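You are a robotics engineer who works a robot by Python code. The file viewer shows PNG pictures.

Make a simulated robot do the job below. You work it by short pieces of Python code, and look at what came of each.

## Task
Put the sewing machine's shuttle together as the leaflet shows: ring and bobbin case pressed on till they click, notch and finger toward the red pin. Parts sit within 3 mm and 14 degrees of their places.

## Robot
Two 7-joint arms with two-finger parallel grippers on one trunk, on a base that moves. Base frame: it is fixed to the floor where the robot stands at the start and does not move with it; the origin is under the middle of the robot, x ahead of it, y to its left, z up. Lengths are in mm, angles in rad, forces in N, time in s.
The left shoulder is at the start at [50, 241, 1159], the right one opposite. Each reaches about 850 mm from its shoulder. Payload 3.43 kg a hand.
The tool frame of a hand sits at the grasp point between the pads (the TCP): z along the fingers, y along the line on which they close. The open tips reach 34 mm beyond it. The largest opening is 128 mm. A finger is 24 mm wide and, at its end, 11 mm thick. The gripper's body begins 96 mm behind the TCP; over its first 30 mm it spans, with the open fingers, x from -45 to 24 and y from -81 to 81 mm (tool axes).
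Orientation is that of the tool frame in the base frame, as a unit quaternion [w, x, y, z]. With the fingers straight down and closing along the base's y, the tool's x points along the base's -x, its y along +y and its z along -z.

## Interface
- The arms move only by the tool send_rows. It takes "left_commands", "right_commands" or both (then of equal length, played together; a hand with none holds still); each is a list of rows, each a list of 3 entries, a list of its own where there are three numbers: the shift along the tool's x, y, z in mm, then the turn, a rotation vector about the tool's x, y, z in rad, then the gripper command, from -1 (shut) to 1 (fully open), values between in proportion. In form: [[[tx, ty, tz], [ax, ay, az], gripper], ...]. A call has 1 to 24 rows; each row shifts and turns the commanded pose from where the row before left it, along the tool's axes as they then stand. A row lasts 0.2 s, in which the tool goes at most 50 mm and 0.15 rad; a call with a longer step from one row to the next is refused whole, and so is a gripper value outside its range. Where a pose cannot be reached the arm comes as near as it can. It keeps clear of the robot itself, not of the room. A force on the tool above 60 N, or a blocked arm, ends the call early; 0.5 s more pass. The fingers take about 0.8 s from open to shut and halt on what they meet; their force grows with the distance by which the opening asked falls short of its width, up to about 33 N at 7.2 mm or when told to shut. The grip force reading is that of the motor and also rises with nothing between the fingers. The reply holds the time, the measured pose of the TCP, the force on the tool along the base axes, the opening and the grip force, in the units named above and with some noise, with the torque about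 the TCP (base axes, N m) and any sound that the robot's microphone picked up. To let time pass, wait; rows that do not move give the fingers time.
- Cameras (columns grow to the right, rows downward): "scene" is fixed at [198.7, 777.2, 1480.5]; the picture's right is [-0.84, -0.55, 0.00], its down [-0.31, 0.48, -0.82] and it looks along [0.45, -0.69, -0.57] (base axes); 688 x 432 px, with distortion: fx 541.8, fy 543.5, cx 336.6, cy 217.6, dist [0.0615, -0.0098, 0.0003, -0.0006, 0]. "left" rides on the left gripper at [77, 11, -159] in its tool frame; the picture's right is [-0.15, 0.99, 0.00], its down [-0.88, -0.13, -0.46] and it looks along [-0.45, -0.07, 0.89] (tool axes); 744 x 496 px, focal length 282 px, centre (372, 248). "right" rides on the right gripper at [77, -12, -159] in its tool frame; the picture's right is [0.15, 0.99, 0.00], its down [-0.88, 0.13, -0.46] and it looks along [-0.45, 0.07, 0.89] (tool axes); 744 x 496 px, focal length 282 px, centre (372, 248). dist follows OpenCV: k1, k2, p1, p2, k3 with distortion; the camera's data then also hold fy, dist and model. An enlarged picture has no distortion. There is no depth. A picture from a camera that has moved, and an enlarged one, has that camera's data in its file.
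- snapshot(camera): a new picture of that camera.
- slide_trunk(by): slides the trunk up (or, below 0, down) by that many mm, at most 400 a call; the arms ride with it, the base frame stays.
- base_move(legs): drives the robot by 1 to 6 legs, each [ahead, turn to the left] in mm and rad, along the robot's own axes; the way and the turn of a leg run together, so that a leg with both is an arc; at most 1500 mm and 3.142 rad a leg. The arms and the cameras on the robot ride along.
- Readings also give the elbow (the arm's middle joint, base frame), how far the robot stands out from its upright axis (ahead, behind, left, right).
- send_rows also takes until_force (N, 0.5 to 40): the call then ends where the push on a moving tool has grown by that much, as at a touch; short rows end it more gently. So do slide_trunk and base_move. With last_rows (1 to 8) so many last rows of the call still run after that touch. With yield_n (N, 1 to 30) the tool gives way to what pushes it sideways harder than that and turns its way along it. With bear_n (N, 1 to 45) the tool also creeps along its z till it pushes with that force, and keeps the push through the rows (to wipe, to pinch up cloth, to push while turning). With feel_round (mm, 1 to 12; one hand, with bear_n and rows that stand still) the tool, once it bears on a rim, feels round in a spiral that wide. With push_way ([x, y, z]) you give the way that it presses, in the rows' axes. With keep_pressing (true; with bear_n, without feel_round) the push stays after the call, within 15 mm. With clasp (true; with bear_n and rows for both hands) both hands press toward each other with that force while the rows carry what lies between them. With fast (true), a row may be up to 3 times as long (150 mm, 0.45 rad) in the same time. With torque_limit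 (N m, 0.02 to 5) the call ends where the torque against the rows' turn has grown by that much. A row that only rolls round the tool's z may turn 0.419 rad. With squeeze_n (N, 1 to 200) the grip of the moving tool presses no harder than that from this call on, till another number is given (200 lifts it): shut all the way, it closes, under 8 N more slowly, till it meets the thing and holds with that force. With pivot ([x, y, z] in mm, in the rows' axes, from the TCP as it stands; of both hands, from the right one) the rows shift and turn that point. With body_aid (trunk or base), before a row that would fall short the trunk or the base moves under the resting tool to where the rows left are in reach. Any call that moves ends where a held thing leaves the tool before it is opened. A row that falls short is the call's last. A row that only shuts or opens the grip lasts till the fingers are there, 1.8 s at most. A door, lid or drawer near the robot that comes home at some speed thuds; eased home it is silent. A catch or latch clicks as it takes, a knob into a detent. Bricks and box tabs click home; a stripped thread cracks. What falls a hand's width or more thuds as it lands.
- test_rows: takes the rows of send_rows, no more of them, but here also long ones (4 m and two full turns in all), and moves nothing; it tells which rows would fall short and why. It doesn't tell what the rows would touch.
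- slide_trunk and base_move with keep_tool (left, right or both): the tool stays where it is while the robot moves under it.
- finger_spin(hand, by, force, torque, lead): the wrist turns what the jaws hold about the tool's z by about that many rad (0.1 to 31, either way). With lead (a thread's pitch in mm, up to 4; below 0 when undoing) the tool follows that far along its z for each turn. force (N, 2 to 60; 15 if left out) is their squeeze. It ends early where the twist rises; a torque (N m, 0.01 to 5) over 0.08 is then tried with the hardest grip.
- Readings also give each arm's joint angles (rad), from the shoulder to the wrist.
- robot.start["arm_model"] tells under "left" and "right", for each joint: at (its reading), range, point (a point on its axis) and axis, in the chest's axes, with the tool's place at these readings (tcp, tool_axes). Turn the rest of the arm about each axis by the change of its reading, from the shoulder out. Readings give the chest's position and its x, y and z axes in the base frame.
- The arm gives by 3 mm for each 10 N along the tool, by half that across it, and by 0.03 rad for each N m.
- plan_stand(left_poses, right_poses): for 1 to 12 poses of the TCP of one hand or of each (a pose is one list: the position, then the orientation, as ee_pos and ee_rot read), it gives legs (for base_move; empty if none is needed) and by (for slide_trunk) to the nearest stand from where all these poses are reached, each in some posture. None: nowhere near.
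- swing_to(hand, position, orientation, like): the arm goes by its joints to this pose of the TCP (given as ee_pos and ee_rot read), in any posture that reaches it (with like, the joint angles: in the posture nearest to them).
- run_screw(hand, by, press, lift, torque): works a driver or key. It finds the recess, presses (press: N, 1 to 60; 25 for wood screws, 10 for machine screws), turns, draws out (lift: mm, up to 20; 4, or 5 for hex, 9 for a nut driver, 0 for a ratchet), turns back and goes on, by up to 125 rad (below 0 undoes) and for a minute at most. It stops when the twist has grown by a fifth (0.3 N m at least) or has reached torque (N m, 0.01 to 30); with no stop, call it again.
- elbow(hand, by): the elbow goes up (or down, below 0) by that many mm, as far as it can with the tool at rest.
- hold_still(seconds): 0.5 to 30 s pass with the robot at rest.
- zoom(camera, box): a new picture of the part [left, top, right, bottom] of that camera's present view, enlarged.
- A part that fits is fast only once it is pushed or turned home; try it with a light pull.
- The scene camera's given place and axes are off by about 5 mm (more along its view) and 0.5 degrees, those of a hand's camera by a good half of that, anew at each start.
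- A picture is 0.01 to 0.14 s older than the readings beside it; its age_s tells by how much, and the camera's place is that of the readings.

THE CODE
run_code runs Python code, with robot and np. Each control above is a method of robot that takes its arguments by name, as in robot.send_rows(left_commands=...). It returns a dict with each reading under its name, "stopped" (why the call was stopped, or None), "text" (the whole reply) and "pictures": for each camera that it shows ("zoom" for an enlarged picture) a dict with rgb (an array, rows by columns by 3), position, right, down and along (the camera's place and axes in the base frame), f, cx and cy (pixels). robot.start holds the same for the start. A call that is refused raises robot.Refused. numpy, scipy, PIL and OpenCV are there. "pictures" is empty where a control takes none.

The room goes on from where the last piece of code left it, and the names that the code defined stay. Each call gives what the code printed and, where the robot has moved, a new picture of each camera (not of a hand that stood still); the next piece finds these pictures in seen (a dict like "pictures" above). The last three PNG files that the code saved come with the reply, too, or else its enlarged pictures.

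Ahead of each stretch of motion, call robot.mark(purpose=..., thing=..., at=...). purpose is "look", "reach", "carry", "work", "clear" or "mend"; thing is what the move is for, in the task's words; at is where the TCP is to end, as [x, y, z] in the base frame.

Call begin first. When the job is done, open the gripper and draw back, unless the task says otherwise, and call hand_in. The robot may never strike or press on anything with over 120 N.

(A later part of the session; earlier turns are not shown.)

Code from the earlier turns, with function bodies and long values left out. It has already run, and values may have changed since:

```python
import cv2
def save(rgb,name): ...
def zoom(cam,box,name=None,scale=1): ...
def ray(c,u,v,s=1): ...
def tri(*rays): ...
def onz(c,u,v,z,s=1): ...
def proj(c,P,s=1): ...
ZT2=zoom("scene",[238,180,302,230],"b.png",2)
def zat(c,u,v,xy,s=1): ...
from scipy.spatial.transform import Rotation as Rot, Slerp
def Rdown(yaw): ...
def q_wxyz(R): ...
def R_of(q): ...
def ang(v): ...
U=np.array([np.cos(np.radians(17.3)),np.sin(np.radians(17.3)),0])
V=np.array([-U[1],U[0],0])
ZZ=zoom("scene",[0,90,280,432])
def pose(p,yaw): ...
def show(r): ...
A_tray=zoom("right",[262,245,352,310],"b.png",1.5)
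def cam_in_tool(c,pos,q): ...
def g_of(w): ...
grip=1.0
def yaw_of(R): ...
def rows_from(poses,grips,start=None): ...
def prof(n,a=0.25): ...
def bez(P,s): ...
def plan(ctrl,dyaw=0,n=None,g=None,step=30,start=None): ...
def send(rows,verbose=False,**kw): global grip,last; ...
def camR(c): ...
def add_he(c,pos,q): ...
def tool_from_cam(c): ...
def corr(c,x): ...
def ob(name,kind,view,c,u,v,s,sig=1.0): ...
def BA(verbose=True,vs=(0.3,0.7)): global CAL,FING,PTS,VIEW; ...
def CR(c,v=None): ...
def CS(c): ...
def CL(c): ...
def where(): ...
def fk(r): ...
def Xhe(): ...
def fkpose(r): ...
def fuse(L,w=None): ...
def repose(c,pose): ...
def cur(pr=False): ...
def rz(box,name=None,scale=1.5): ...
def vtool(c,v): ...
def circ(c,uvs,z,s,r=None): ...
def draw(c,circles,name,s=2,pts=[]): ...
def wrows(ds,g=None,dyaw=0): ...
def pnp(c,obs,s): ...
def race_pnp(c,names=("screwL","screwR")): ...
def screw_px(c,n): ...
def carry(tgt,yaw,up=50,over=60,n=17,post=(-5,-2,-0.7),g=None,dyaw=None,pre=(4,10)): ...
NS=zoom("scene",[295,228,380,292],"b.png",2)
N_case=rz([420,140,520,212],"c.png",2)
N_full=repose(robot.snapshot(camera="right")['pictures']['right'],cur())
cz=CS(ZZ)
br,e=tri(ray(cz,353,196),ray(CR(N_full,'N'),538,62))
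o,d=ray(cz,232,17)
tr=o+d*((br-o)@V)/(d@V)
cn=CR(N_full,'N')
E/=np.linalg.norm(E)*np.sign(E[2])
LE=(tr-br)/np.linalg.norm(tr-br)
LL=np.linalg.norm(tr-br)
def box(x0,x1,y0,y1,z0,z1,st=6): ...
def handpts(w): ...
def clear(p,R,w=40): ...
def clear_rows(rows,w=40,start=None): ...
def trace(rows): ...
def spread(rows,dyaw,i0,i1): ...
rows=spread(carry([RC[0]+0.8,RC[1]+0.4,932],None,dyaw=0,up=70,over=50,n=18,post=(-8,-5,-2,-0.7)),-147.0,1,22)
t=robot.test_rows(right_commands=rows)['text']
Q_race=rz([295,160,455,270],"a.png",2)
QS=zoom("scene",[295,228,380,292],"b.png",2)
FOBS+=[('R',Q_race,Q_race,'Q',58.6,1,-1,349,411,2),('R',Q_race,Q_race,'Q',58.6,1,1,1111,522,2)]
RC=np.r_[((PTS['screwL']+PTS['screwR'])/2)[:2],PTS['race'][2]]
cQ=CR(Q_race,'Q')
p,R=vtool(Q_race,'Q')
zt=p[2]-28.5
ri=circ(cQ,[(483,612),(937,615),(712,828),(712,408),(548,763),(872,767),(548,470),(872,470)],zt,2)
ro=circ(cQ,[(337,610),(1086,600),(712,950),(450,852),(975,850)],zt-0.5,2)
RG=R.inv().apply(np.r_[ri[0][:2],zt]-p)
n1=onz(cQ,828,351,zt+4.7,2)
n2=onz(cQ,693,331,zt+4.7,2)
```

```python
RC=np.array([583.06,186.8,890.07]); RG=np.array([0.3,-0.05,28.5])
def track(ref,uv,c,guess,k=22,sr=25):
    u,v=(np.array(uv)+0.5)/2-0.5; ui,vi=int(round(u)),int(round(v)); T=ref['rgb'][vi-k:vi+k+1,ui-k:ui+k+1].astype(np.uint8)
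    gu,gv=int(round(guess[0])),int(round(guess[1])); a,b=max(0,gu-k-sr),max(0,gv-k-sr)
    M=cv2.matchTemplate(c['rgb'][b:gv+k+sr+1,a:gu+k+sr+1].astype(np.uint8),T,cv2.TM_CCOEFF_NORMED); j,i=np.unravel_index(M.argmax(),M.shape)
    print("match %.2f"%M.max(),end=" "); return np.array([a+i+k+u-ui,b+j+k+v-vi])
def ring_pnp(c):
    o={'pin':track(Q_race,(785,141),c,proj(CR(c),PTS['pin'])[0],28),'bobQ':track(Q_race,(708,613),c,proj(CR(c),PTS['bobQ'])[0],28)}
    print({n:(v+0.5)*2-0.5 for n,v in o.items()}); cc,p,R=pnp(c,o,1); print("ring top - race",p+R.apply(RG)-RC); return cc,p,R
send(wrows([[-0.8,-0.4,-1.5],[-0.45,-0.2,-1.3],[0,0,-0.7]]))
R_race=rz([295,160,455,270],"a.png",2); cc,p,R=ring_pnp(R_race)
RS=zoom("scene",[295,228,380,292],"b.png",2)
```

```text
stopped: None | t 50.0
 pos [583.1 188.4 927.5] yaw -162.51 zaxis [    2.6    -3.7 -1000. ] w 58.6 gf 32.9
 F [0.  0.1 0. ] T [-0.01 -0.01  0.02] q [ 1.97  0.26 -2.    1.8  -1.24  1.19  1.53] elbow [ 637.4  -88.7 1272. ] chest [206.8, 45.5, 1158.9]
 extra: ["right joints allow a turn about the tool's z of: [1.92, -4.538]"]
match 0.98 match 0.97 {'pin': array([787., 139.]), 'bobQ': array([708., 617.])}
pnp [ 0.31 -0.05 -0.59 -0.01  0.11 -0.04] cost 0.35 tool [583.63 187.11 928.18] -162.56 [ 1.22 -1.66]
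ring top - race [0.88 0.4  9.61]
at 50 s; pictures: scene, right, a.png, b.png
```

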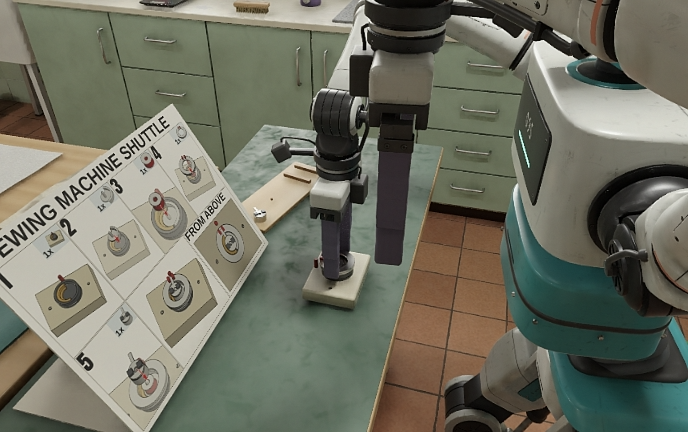

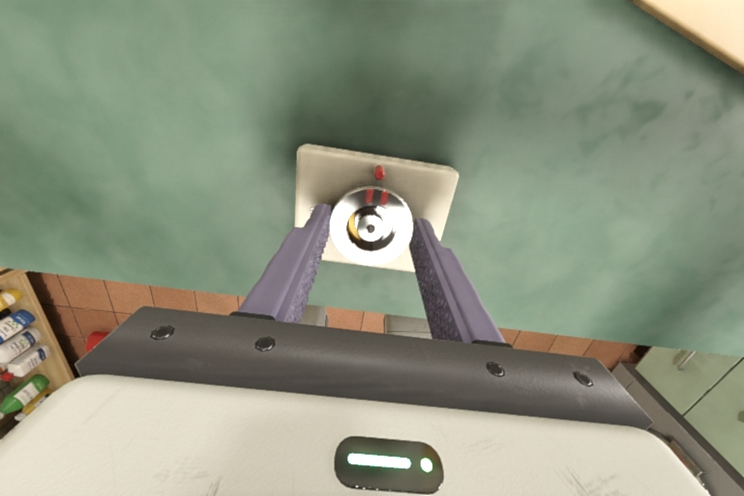

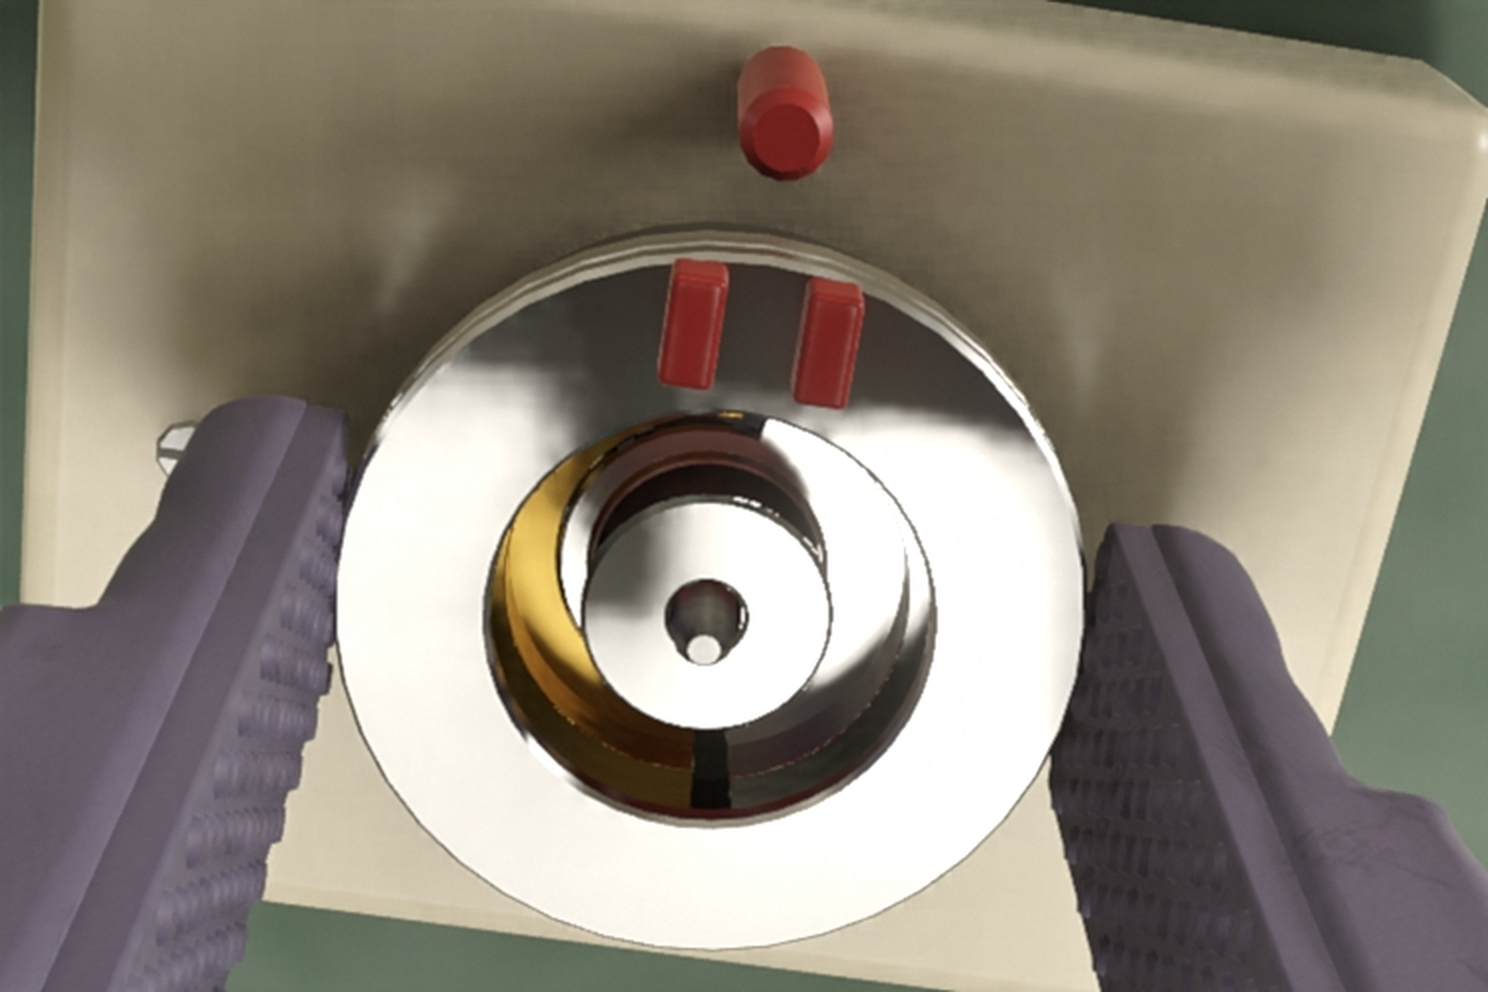

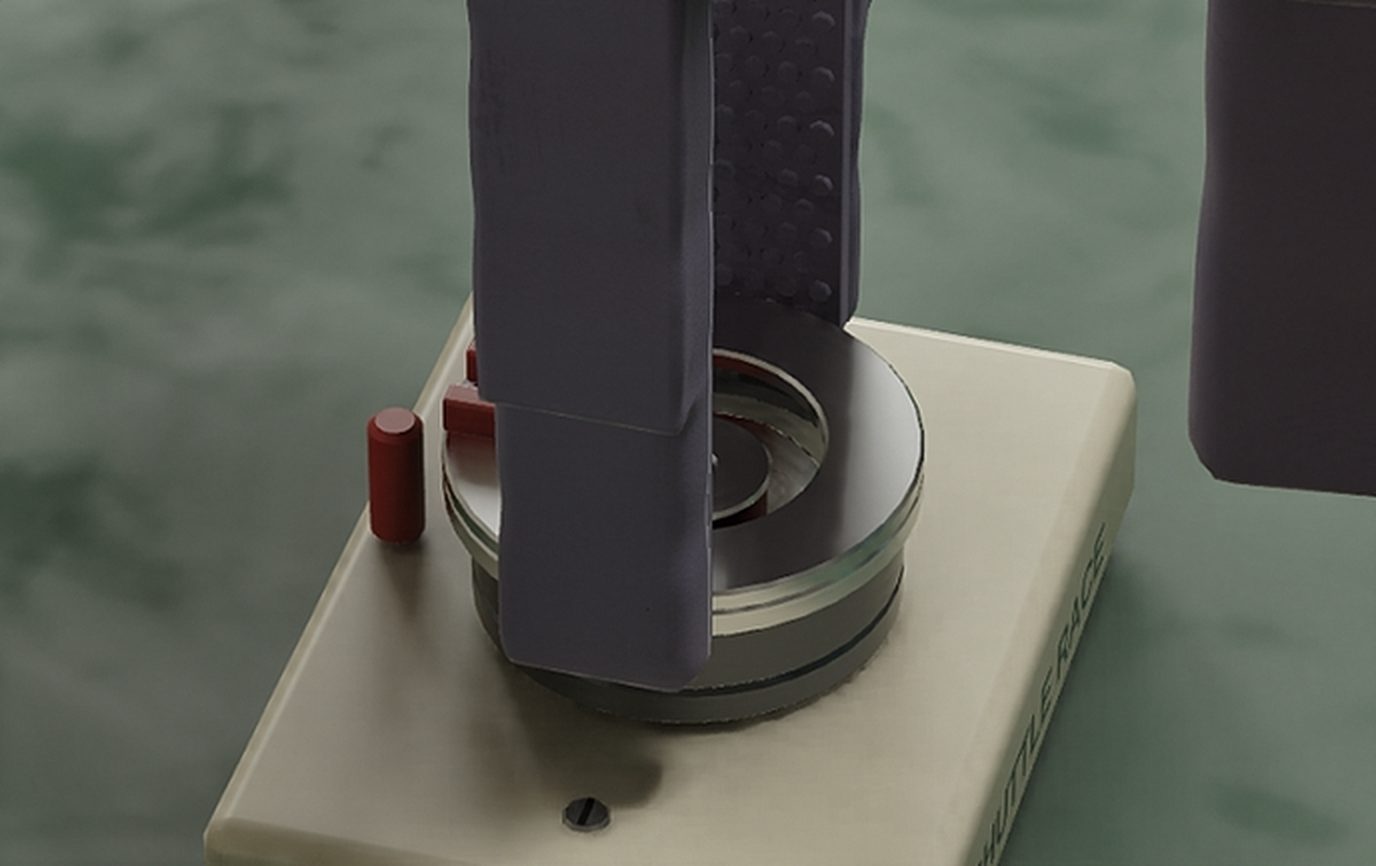

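```python
send(wrows([[-0.4,-0.2,-0.8]]+[[0,0,-1]]*9),until_force=6)
R_race=rz([295,160,455,270],"a.png",2); cc,p,R=ring_pnp(R_race)
RS=zoom("scene",[295,228,380,292],"b.png",2)
```

```text
stopped: stopped in row 10 (right hand): the force on the tool changed by as much as was asked; the commanded pose now lies on the row's line, as far along as the tool got | t 52.6
 pos [582.8 187.1 922.6] yaw -162.51 zaxis [    2.6    -3.7 -1000. ] w 58.6 gf 33.0
 F [ 0.  -0.2 -0.4] T [ 0.04  0.01 -0.01] q [ 1.96  0.25 -2.    1.8  -1.26  1.18  1.53] elbow [ 640.1  -87.9 1267.9] chest [206.7, 45.5, 1158.8]
 extra: ["right joints allow a turn about the tool's z of: [1.92, -4.538]", 'heard: snap', "stopped in row 10 (right hand): the force on the tool changed by as much as was asked; the commanded pose now lies on the row's line, as far along as the tool got"]
match 0.96 match 0.88 {'pin': array([789., 147.]), 'bobQ': array([708., 639.])}
pnp [ 0.15 -0.43  0.22  0.14 -0.01  0.13] cost 0.23 tool [583.01 186.79 922.38] -162.50 [ 2.21 -1.08]
ring top - race [0.29 0.1  3.81]
at 53 s; pictures: scene, right, a.png, b.png
```

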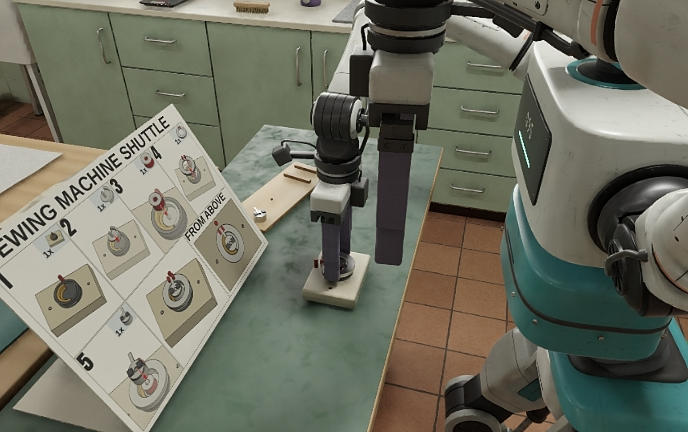

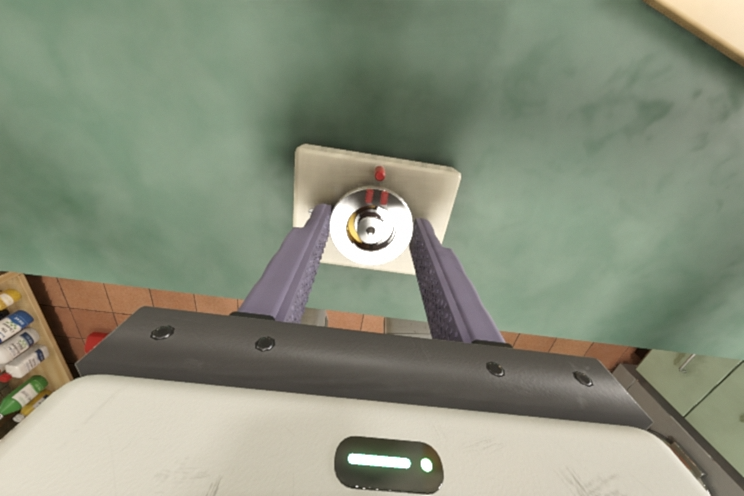

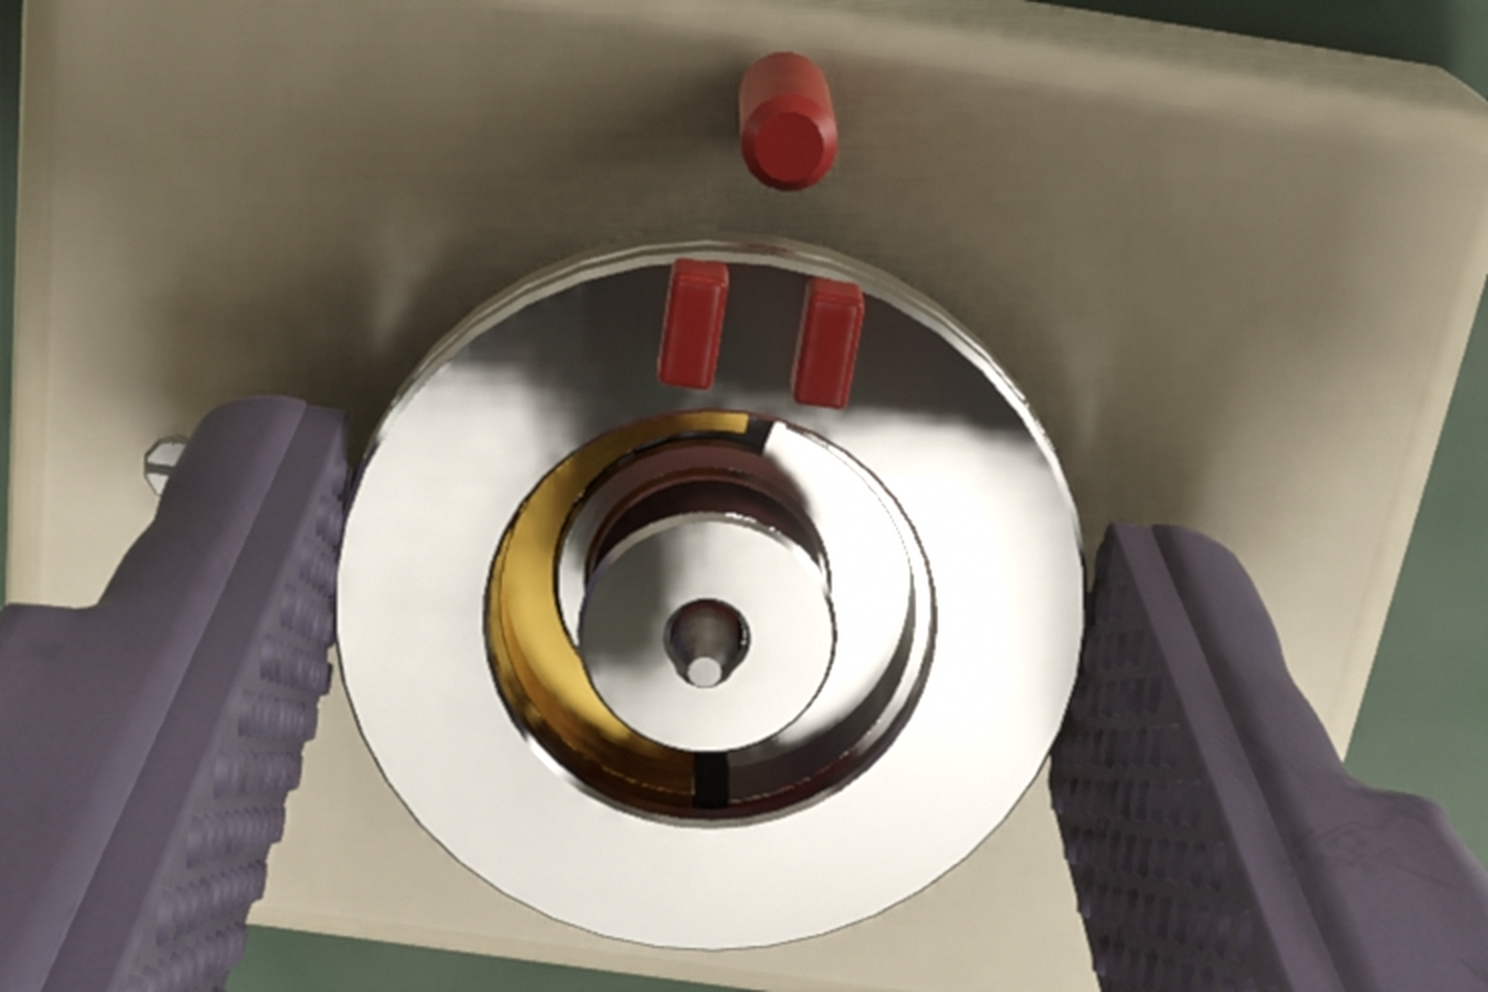

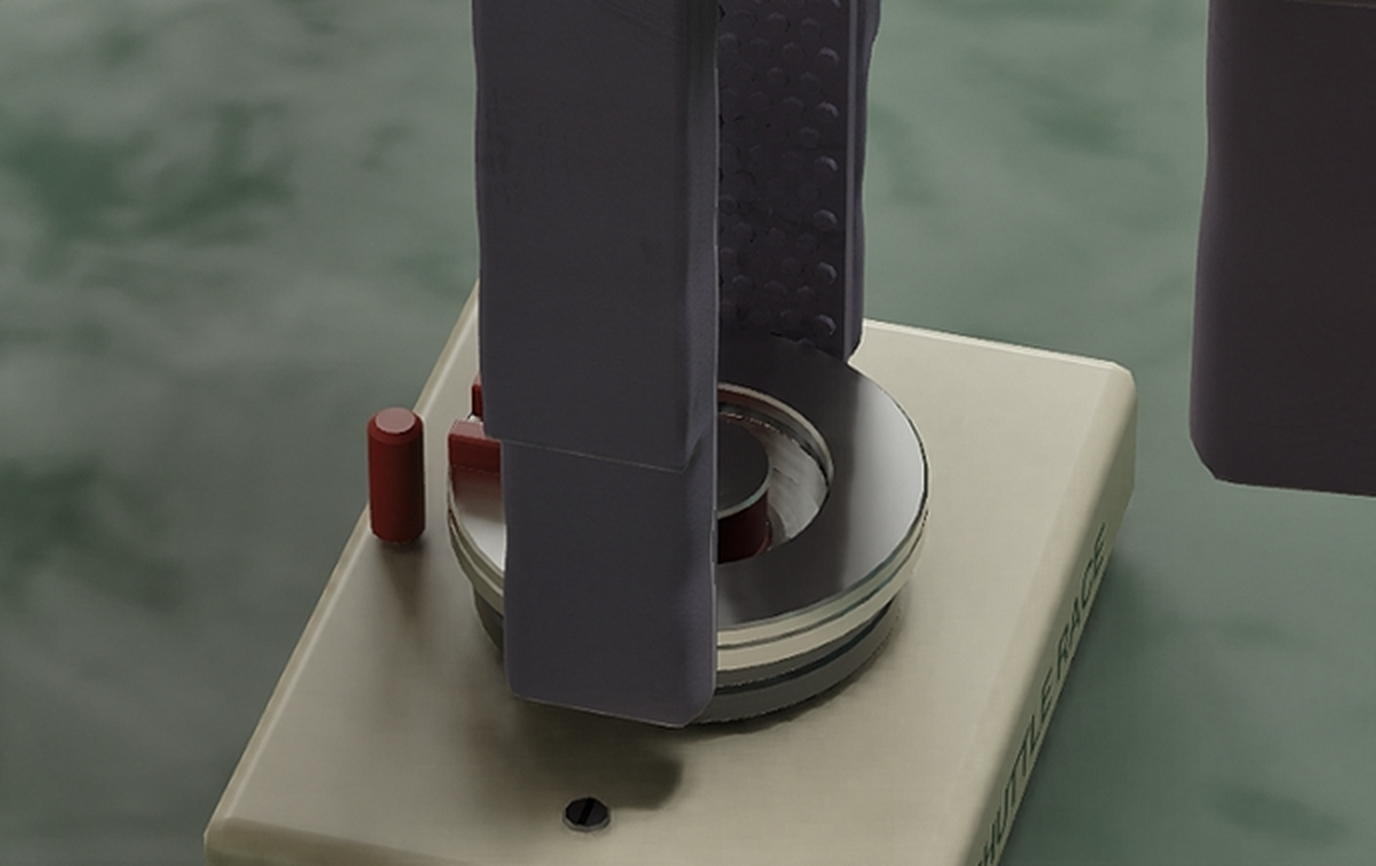

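```python
robot.mark(purpose="work",thing="ring",at=[RC[0],RC[1],923])
send([[[0,0,-0.6],[0,0,0],grip],[[0,0,-0.6],[0,0,0],grip],[[0,0,0],[0,0,0],grip],[[0,0,0],[0,0,0],grip]])
R2=rz([295,160,455,270],"a.png",2); cc,p,R=ring_pnp(R2)
RS2=zoom("scene",[295,228,380,292],"b.png",2)
```

```text
stopped: None | t 53.5
 pos [582.8 187.  922.6] yaw -162.51 zaxis [    2.6    -3.7 -1000. ] w 58.6 gf 33.1
 F [ 1.1  4.8 -2.8] T [-0.05 -0.02  0.01] q [ 1.96  0.26 -2.    1.81 -1.26  1.18  1.53] elbow [ 638.   -85.9 1267.7] chest [207.0, 45.9, 1158.8]
 extra: ["right joints allow a turn about the tool's z of: [1.92, -4.538]"]
match 0.96 match 0.88 {'pin': array([789., 147.]), 'bobQ': array([708., 639.])}
pnp [ 0.14 -0.35  0.34  0.12 -0.    0.1 ] cost 0.23 tool [583.03 186.78 922.46] -162.51 [ 2.59 -0.01]
ring top - race [0.31 0.12 3.9 ]
at 54 s; pictures: scene, a.png, b.png
```

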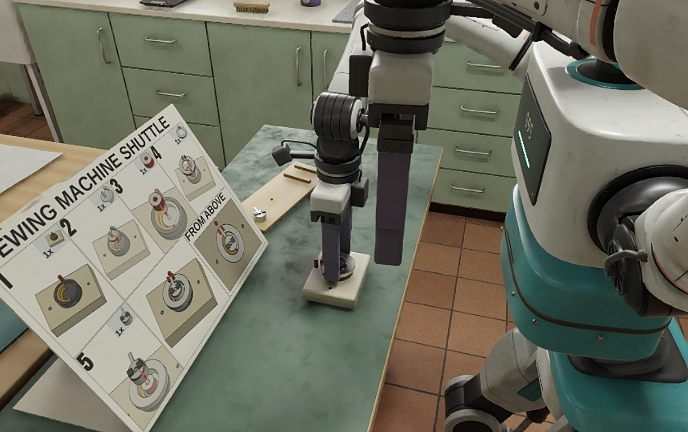

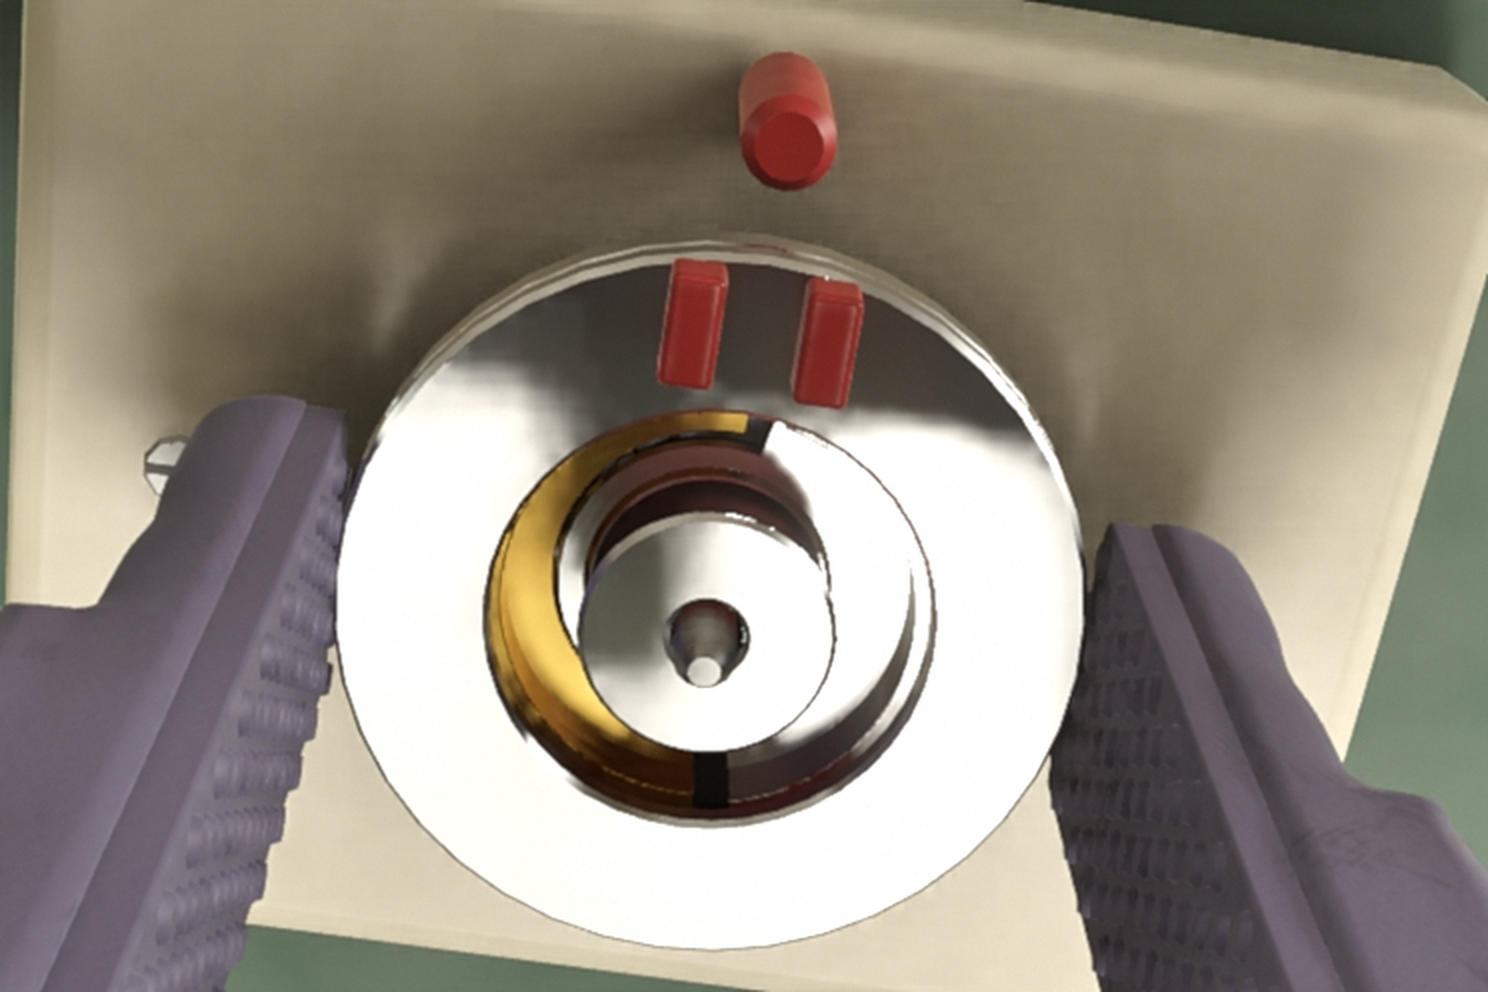

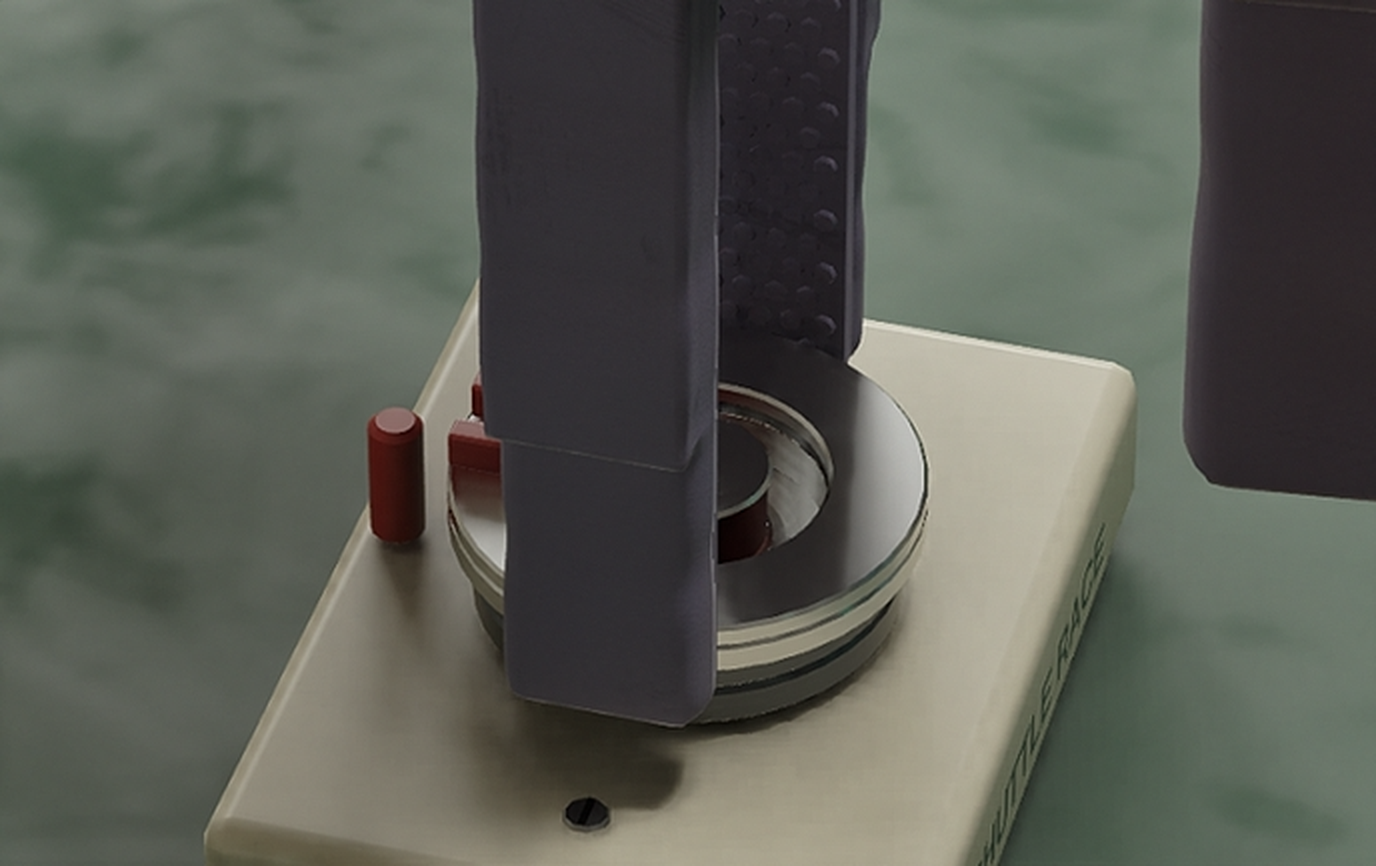

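```python
cN=CR(N_case,'N'); CASE=PTS['case']
ft,e=tri(ray(cN,509,887,2),ray(CS(ZT2),412,474,2),ray(CR(A_tray,'A'),660,488,1.5)); print(CASE,ft,e,ang(ft-CASE))
b1,e1=tri(ray(cN,627,369,2),ray(CS(ZT2),569,533,2));b2,e2=tri(ray(cN,909,468,2),ray(CS(ZT2),444,574,2));print(b1,b2,e1,e2,ang(b2-b1)-90)
p,R=cur(); tgt=np.r_[CASE[:2],917.0]
pre=[[[0,0,-6],[0,0,0],g_of(70)],[[0,0,-14],[0,0,0],g_of(70)]]; p1=p+R.apply([0,0,-20]); t1=tgt+[0,0,7.7]
rows=pre+plan([p1+[0,0,35],t1+[0,0,45]-70*V-60*U,t1+[0,0,30]-10*V,t1],dyaw=-235-yaw_of(R),n=15,start=(p1,R),g=lambda i,n:g_of(70-32*min(1,max(0,i-1)/8)))
rows+=[[[0,0,d],[0,0,0],rows[-1][2]] for d in (5,2,0.7)]
rows=spread(rows,-235-yaw_of(R),2,14)
print(clear_rows(rows,50),max(np.linalg.norm(r[1]) for r in rows)); print(trace(rows)); print(robot.test_rows(right_commands=rows)['text'])
```

```text
[808.49 122.4  872.5 ] [832.74 111.05 871.48] [0.11, 0.09, 0.18] -25.1008052820812
[805.23 115.35 875.87] [811.84 129.39 875.7 ] [0.01, 0.01] [0.05, 0.05] -25.223007692467434
[148, 153, 153, 147, 136, 121, 106, 89, 72, 58, 51, 43, 46, 32, 22, 17, 15, 15, 15, 15] 0.12376989312346166
[[ 582.79  186.83  928.94 -162.51]
 [ 582.76  186.83  942.94 -162.51]
 [ 583.59  186.18  946.58 -164.48]
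 [ 590.82  180.76  953.44 -170.39]
 [ 605.76  170.16  959.05 -177.48]
 [ 624.72  157.63  962.68  175.43]
 [ 644.29  145.67  964.69  168.34]
 [ 664.38  134.46  965.63  161.25]
 [ 684.98  124.18  965.7   154.15]
 [ 706.11  115.07  964.94  147.06]
 [ 727.8   107.55  963.25  139.97]
 [ 750.02  102.31  960.38  132.88]
 [ 772.46  100.64  955.72  126.97]
 [ 793.54  104.94  947.95  125.  ]
 [ 805.96  114.51  937.29  125.  ]
 [ 808.61  120.93  928.23  125.  ]
 [ 808.49  122.4   924.7   125.  ]
 [ 808.49  122.4   919.7   125.  ]
 [ 808.49  122.4   917.7   125.  ]
 [ 808.49  122.4   917.    125.  ]]
every row is in reach
at 54 s; pictures: scene
```

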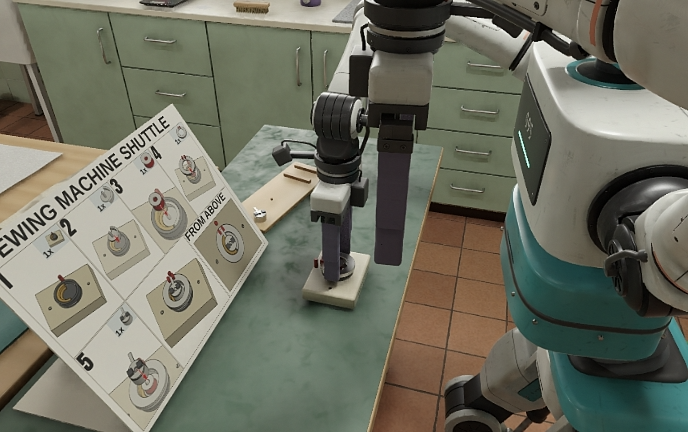

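```python
robot.mark(purpose="clear",thing="ring",at=list(p+[0,0,20]))
send([[[0,0,0],[0,0,0],g_of(70)]])
robot.mark(purpose="reach",thing="bobbin case",at=[CASE[0],CASE[1],903.6])
send(rows); cur(True)
S_case=rz([305,170,445,265],"a.png",2)
SS=zoom("scene",[228,188,295,233],"b.png",2)
SS2=zoom("scene",[295,228,380,292],"c.png",2)
```

```text
stopped: None | t 54.7
 pos [582.8 187.1 922.6] yaw -162.51 zaxis [    2.6    -3.7 -1000. ] w 70.0 gf 0.0
 F [ 0.5 -0.6  0.1] T [-0.03 -0.02 -0.03] q [ 1.96  0.25 -2.    1.8  -1.26  1.18  1.53] elbow [ 638.8  -83.3 1268.2] chest [206.8, 45.5, 1158.9]
 extra: ["right joints allow a turn about the tool's z of: [1.92, -4.538]"]
stopped: None | t 59.0
 pos [807.3 123.4 917. ] yaw 124.82 zaxis [   -0.9    -1.8 -1000. ] w 37.8 gf 0.0
 F [-1.2 -0.2  0.8] T [0.   0.   0.01] q [ 1.87  0.37 -2.17  1.16 -1.1   1.26  2.02] elbow [ 653.6 -120.5 1235.1] chest [206.8, 45.5, 1158.4]
 extra: ["right joints allow a turn about the tool's z of: [1.047, -5.061]"]
    [807.3 123.4 917. ] 124.82 [-0.93 -1.77]
    [806.91 121.82 915.93] 124.89 [-0.93 -2.19]
    [808.1  123.39 916.5 ] 124.93 [-0.79 -1.59]
at 59 s; pictures: scene, right, a.png, b.png, c.png
```

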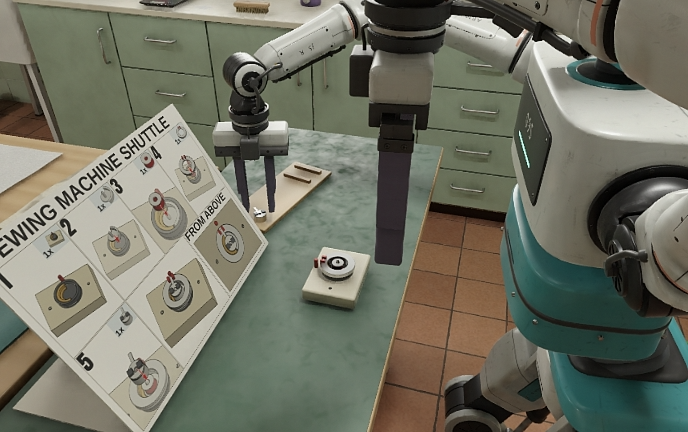

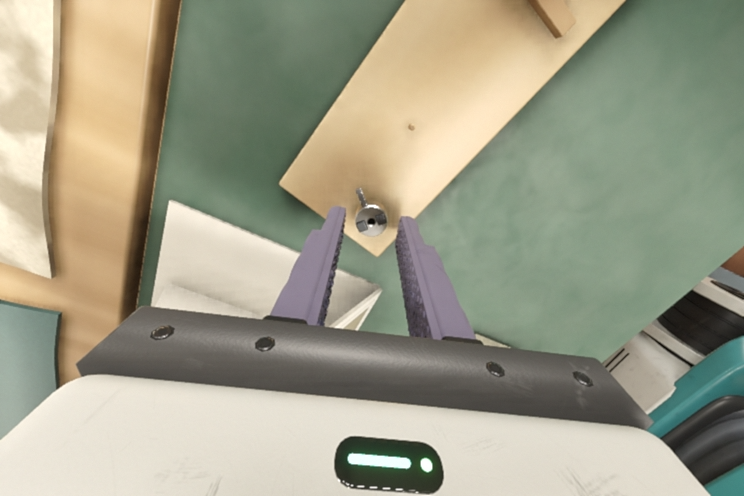

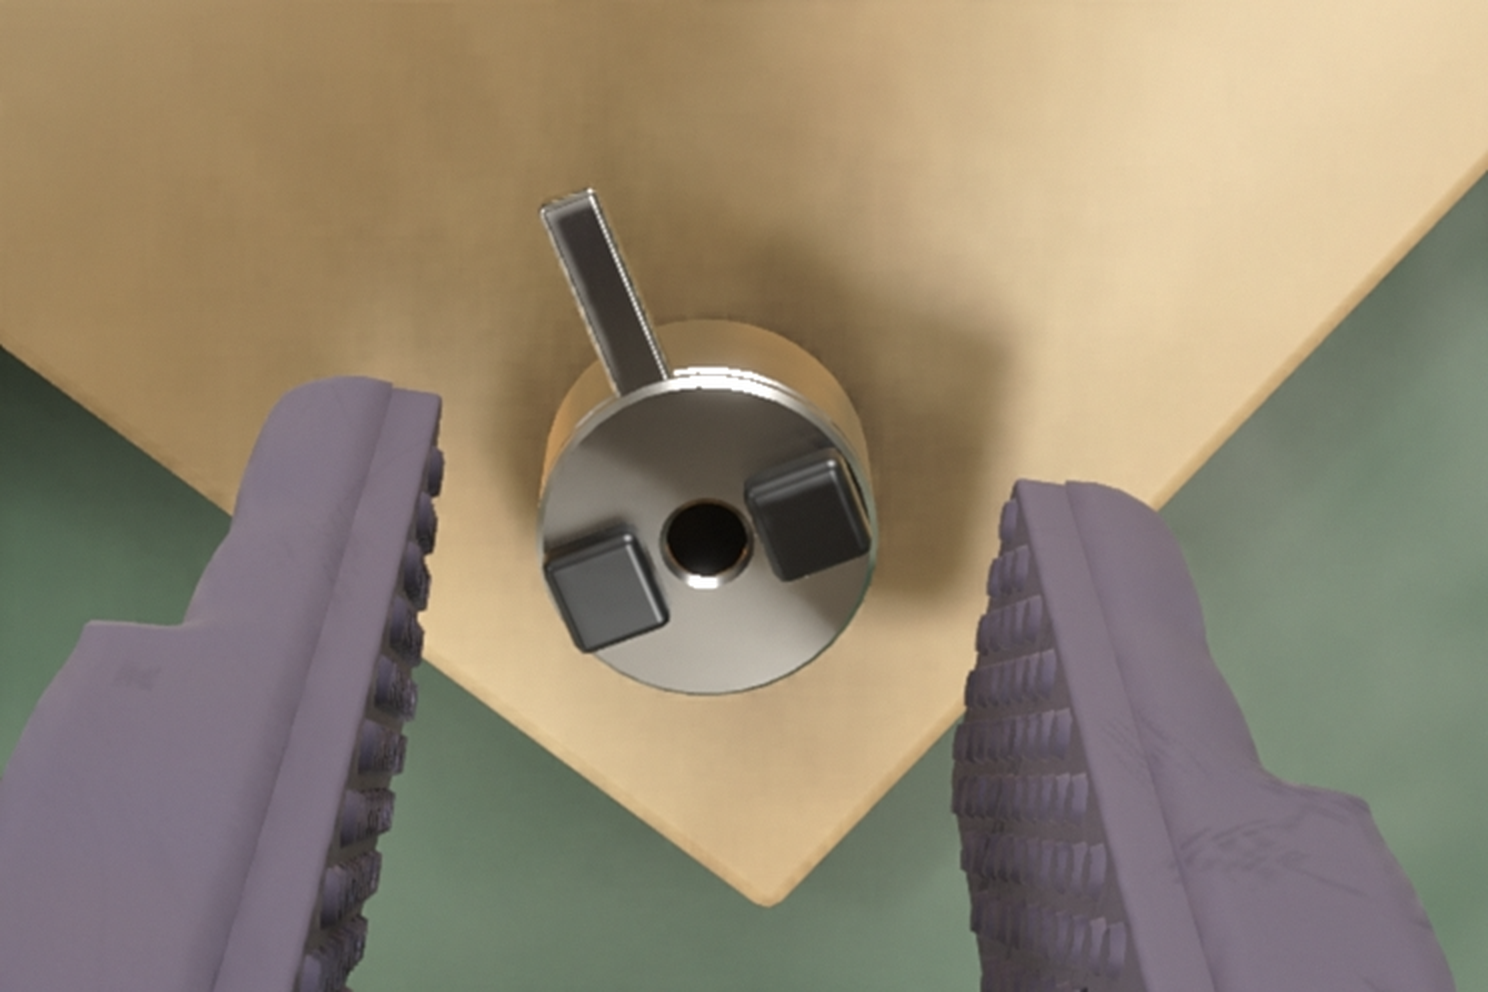

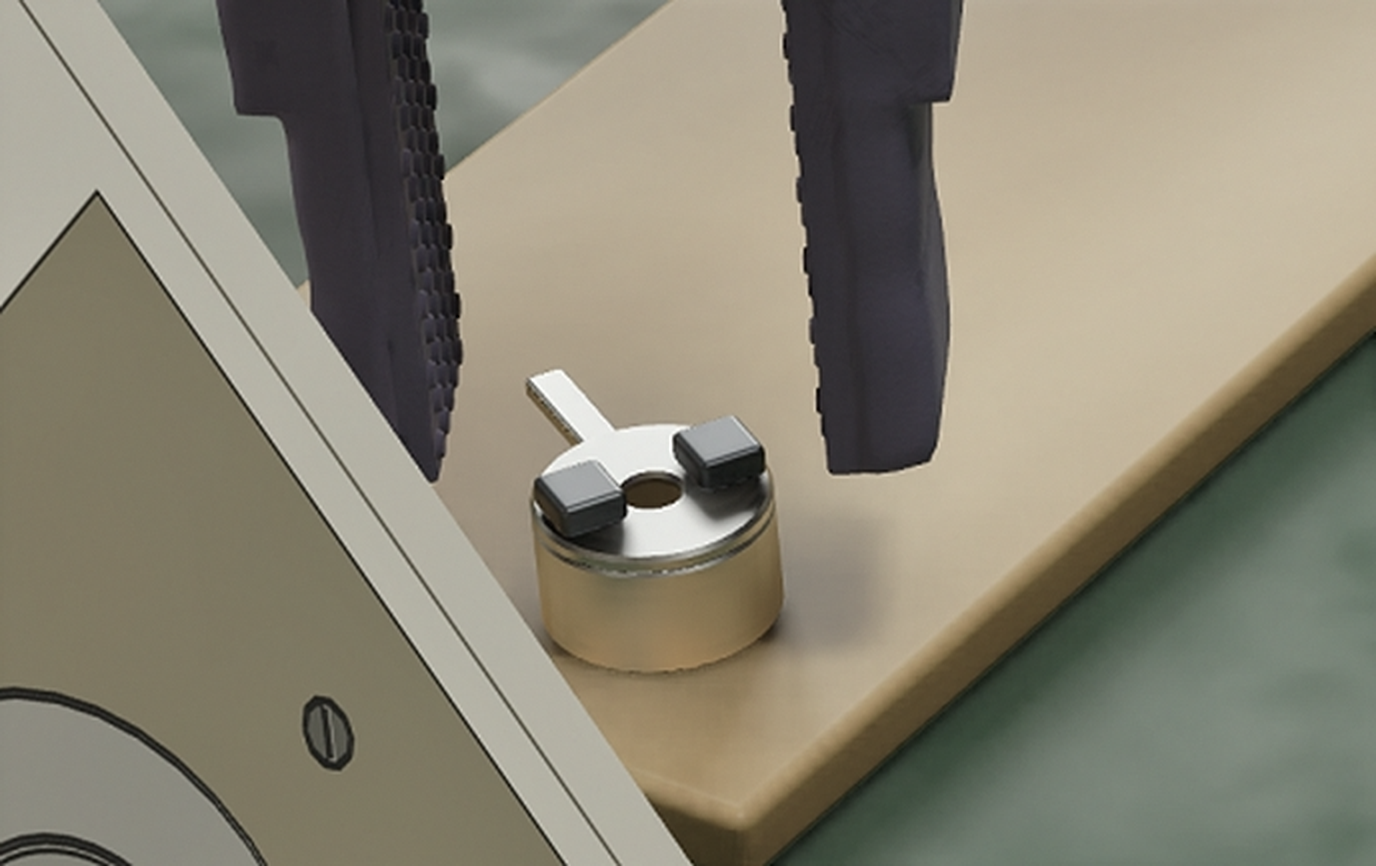

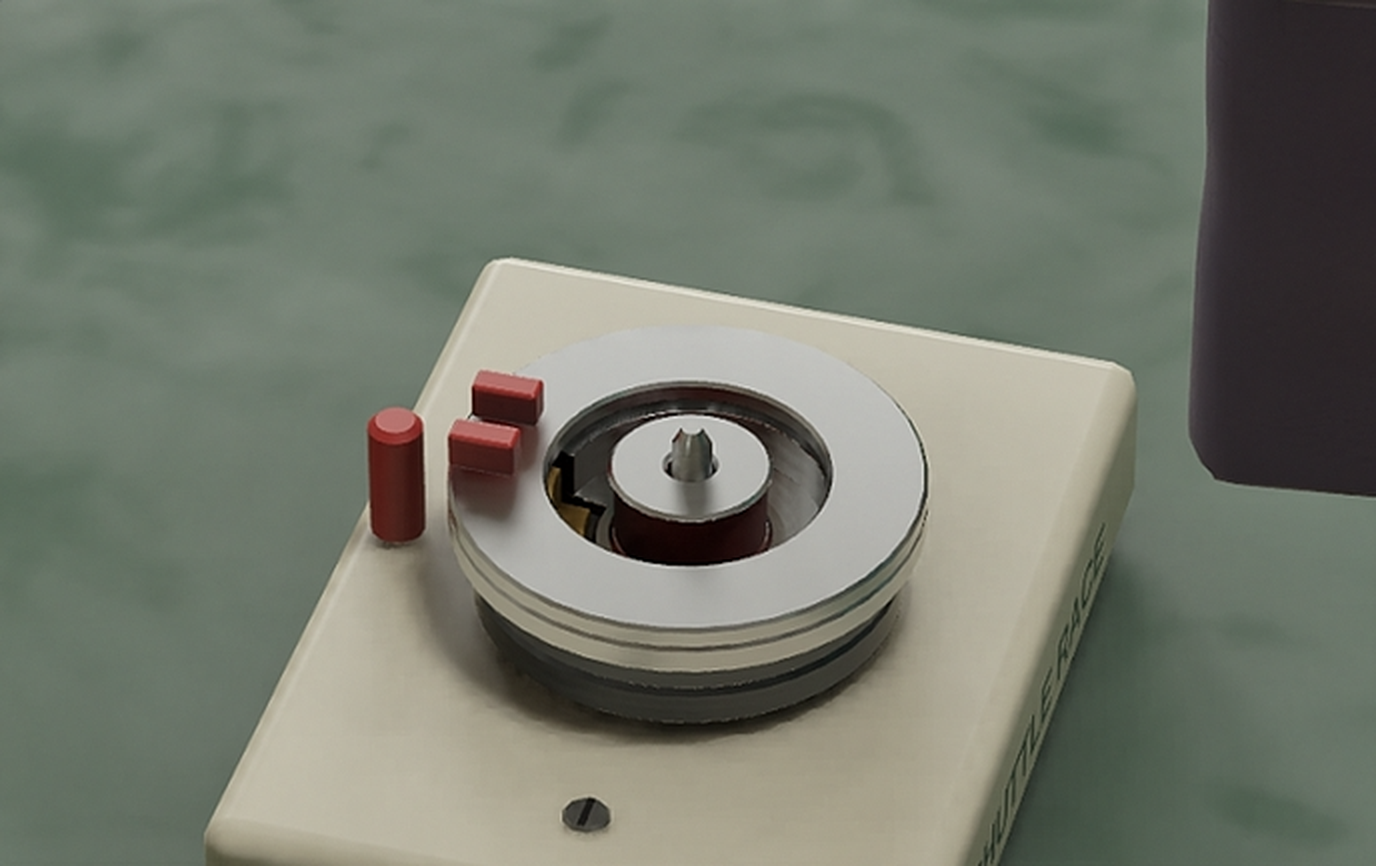

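```python
ob("case",'R','S1',S_case,707,543.5,2)
for n,a,b,c_ in [("ft",(509,887),(412,474),(567,203)),("b1",(627,369),(569,533),(808,524)),("b2",(909,468),(444,574),(606,597))]:
    ob(n,'R','N',N_case,*a,2,1.5);ob(n,'S','S',ZT2,*b,2);ob(n,'R','S1',S_case,*c_,2,1.5)
ob("nA",'S','S',SS2,485,431,2);ob("nB",'S','S',SS2,508,381,2);ob("nA",'R','R',R_race,693,331,2);ob("nB",'R','R',R_race,828,351,2);ob("pin",'R','R',R_race,789,147,2);ob("bobQ",'R','R',R_race,707.5,638.5,2);ob("studQ",'R','R',R_race,705,672,2)
FOBS+=[('R',S_case,S_case,'S1',37.8,1,-1,442,394,2),('R',S_case,S_case,'S1',37.8,1,1,1017,478,2),('S',SS,S_case,'S1',37.8,-1,-1,437,483,2),('S',SS,S_case,'S1',37.8,-1,1,829,474,2)]
BA(False,vs=(0.7,1.2)); RC=np.r_[((PTS['screwL']+PTS['screwR'])/2)[:2],PTS['race'][2]]
for n in ("case","ft","b1","b2","nA","nB","n1","n2","bobQ","studQ","bob","stud","race"): print(n,PTS[n])
print("ring top",zat(CS(SS2),688,472,RC,2))
p,R=vtool(S_case,'S1'); print(p,yaw_of(R),R.inv().apply(PTS['case']-p),VIEW['S1'],FING)
```

```text
case [808.35 122.47 872.68]
ft [832.44 111.07 871.71]
b1 [805.08 115.44 876.06]
b2 [811.66 129.46 875.91]
nA [605.23 199.02 898.51]
nB [608.25 189.58 898.73]
n1 [815.92  61.76 870.37]
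n2 [813.23  52.18 870.37]
bobQ [582.58 186.86 894.93]
studQ [582.45 186.98 901.26]
bob [867.89 -19.33 870.19]
stud [835.64 -68.75 878.65]
race [582.98 186.69 890.21]
ring top [582.96 186.87 893.75]
[808.34 122.67 915.98] 124.88256853977926 [ 0.11  0.04 43.29] [-0.39 -0.81  0.1   0.48 -0.11  0.01] [-0.24  0.79 -0.09]
at 59 s; pictures: none, as the robot has not moved
```

```python
send([[[0,0,d],[0,0,0],g_of(33)] for d in (3,5,3.2,1.2)])
T_case=rz([305,170,445,265],"a.png",2); cur(True)
TS=zoom("scene",[228,188,295,233],"b.png",2)
```

```text
stopped: None | t 59.9
 pos [808.5 122.1 905.9] yaw 124.82 zaxis [   -0.9    -1.8 -1000. ] w 33.0 gf 0.0
 F [-0.6 -0.8  0. ] T [-0.02  0.01 -0.01] q [ 1.85  0.37 -2.18  1.16 -1.11  1.24  2.03] elbow [ 656.7 -118.6 1230.1] chest [206.8, 45.4, 1158.4]
 extra: ["right joints allow a turn about the tool's z of: [1.047, -5.061]"]
    [808.5 122.1 905.9] 124.82 [-0.93 -1.77]
    [807.73 119.52 905.36] 124.78 [-1.45 -2.16]
    [808.13 122.57 905.9 ] 124.95 [ 0.48 -1.05]
at 60 s; pictures: scene, right, a.png, b.png
```

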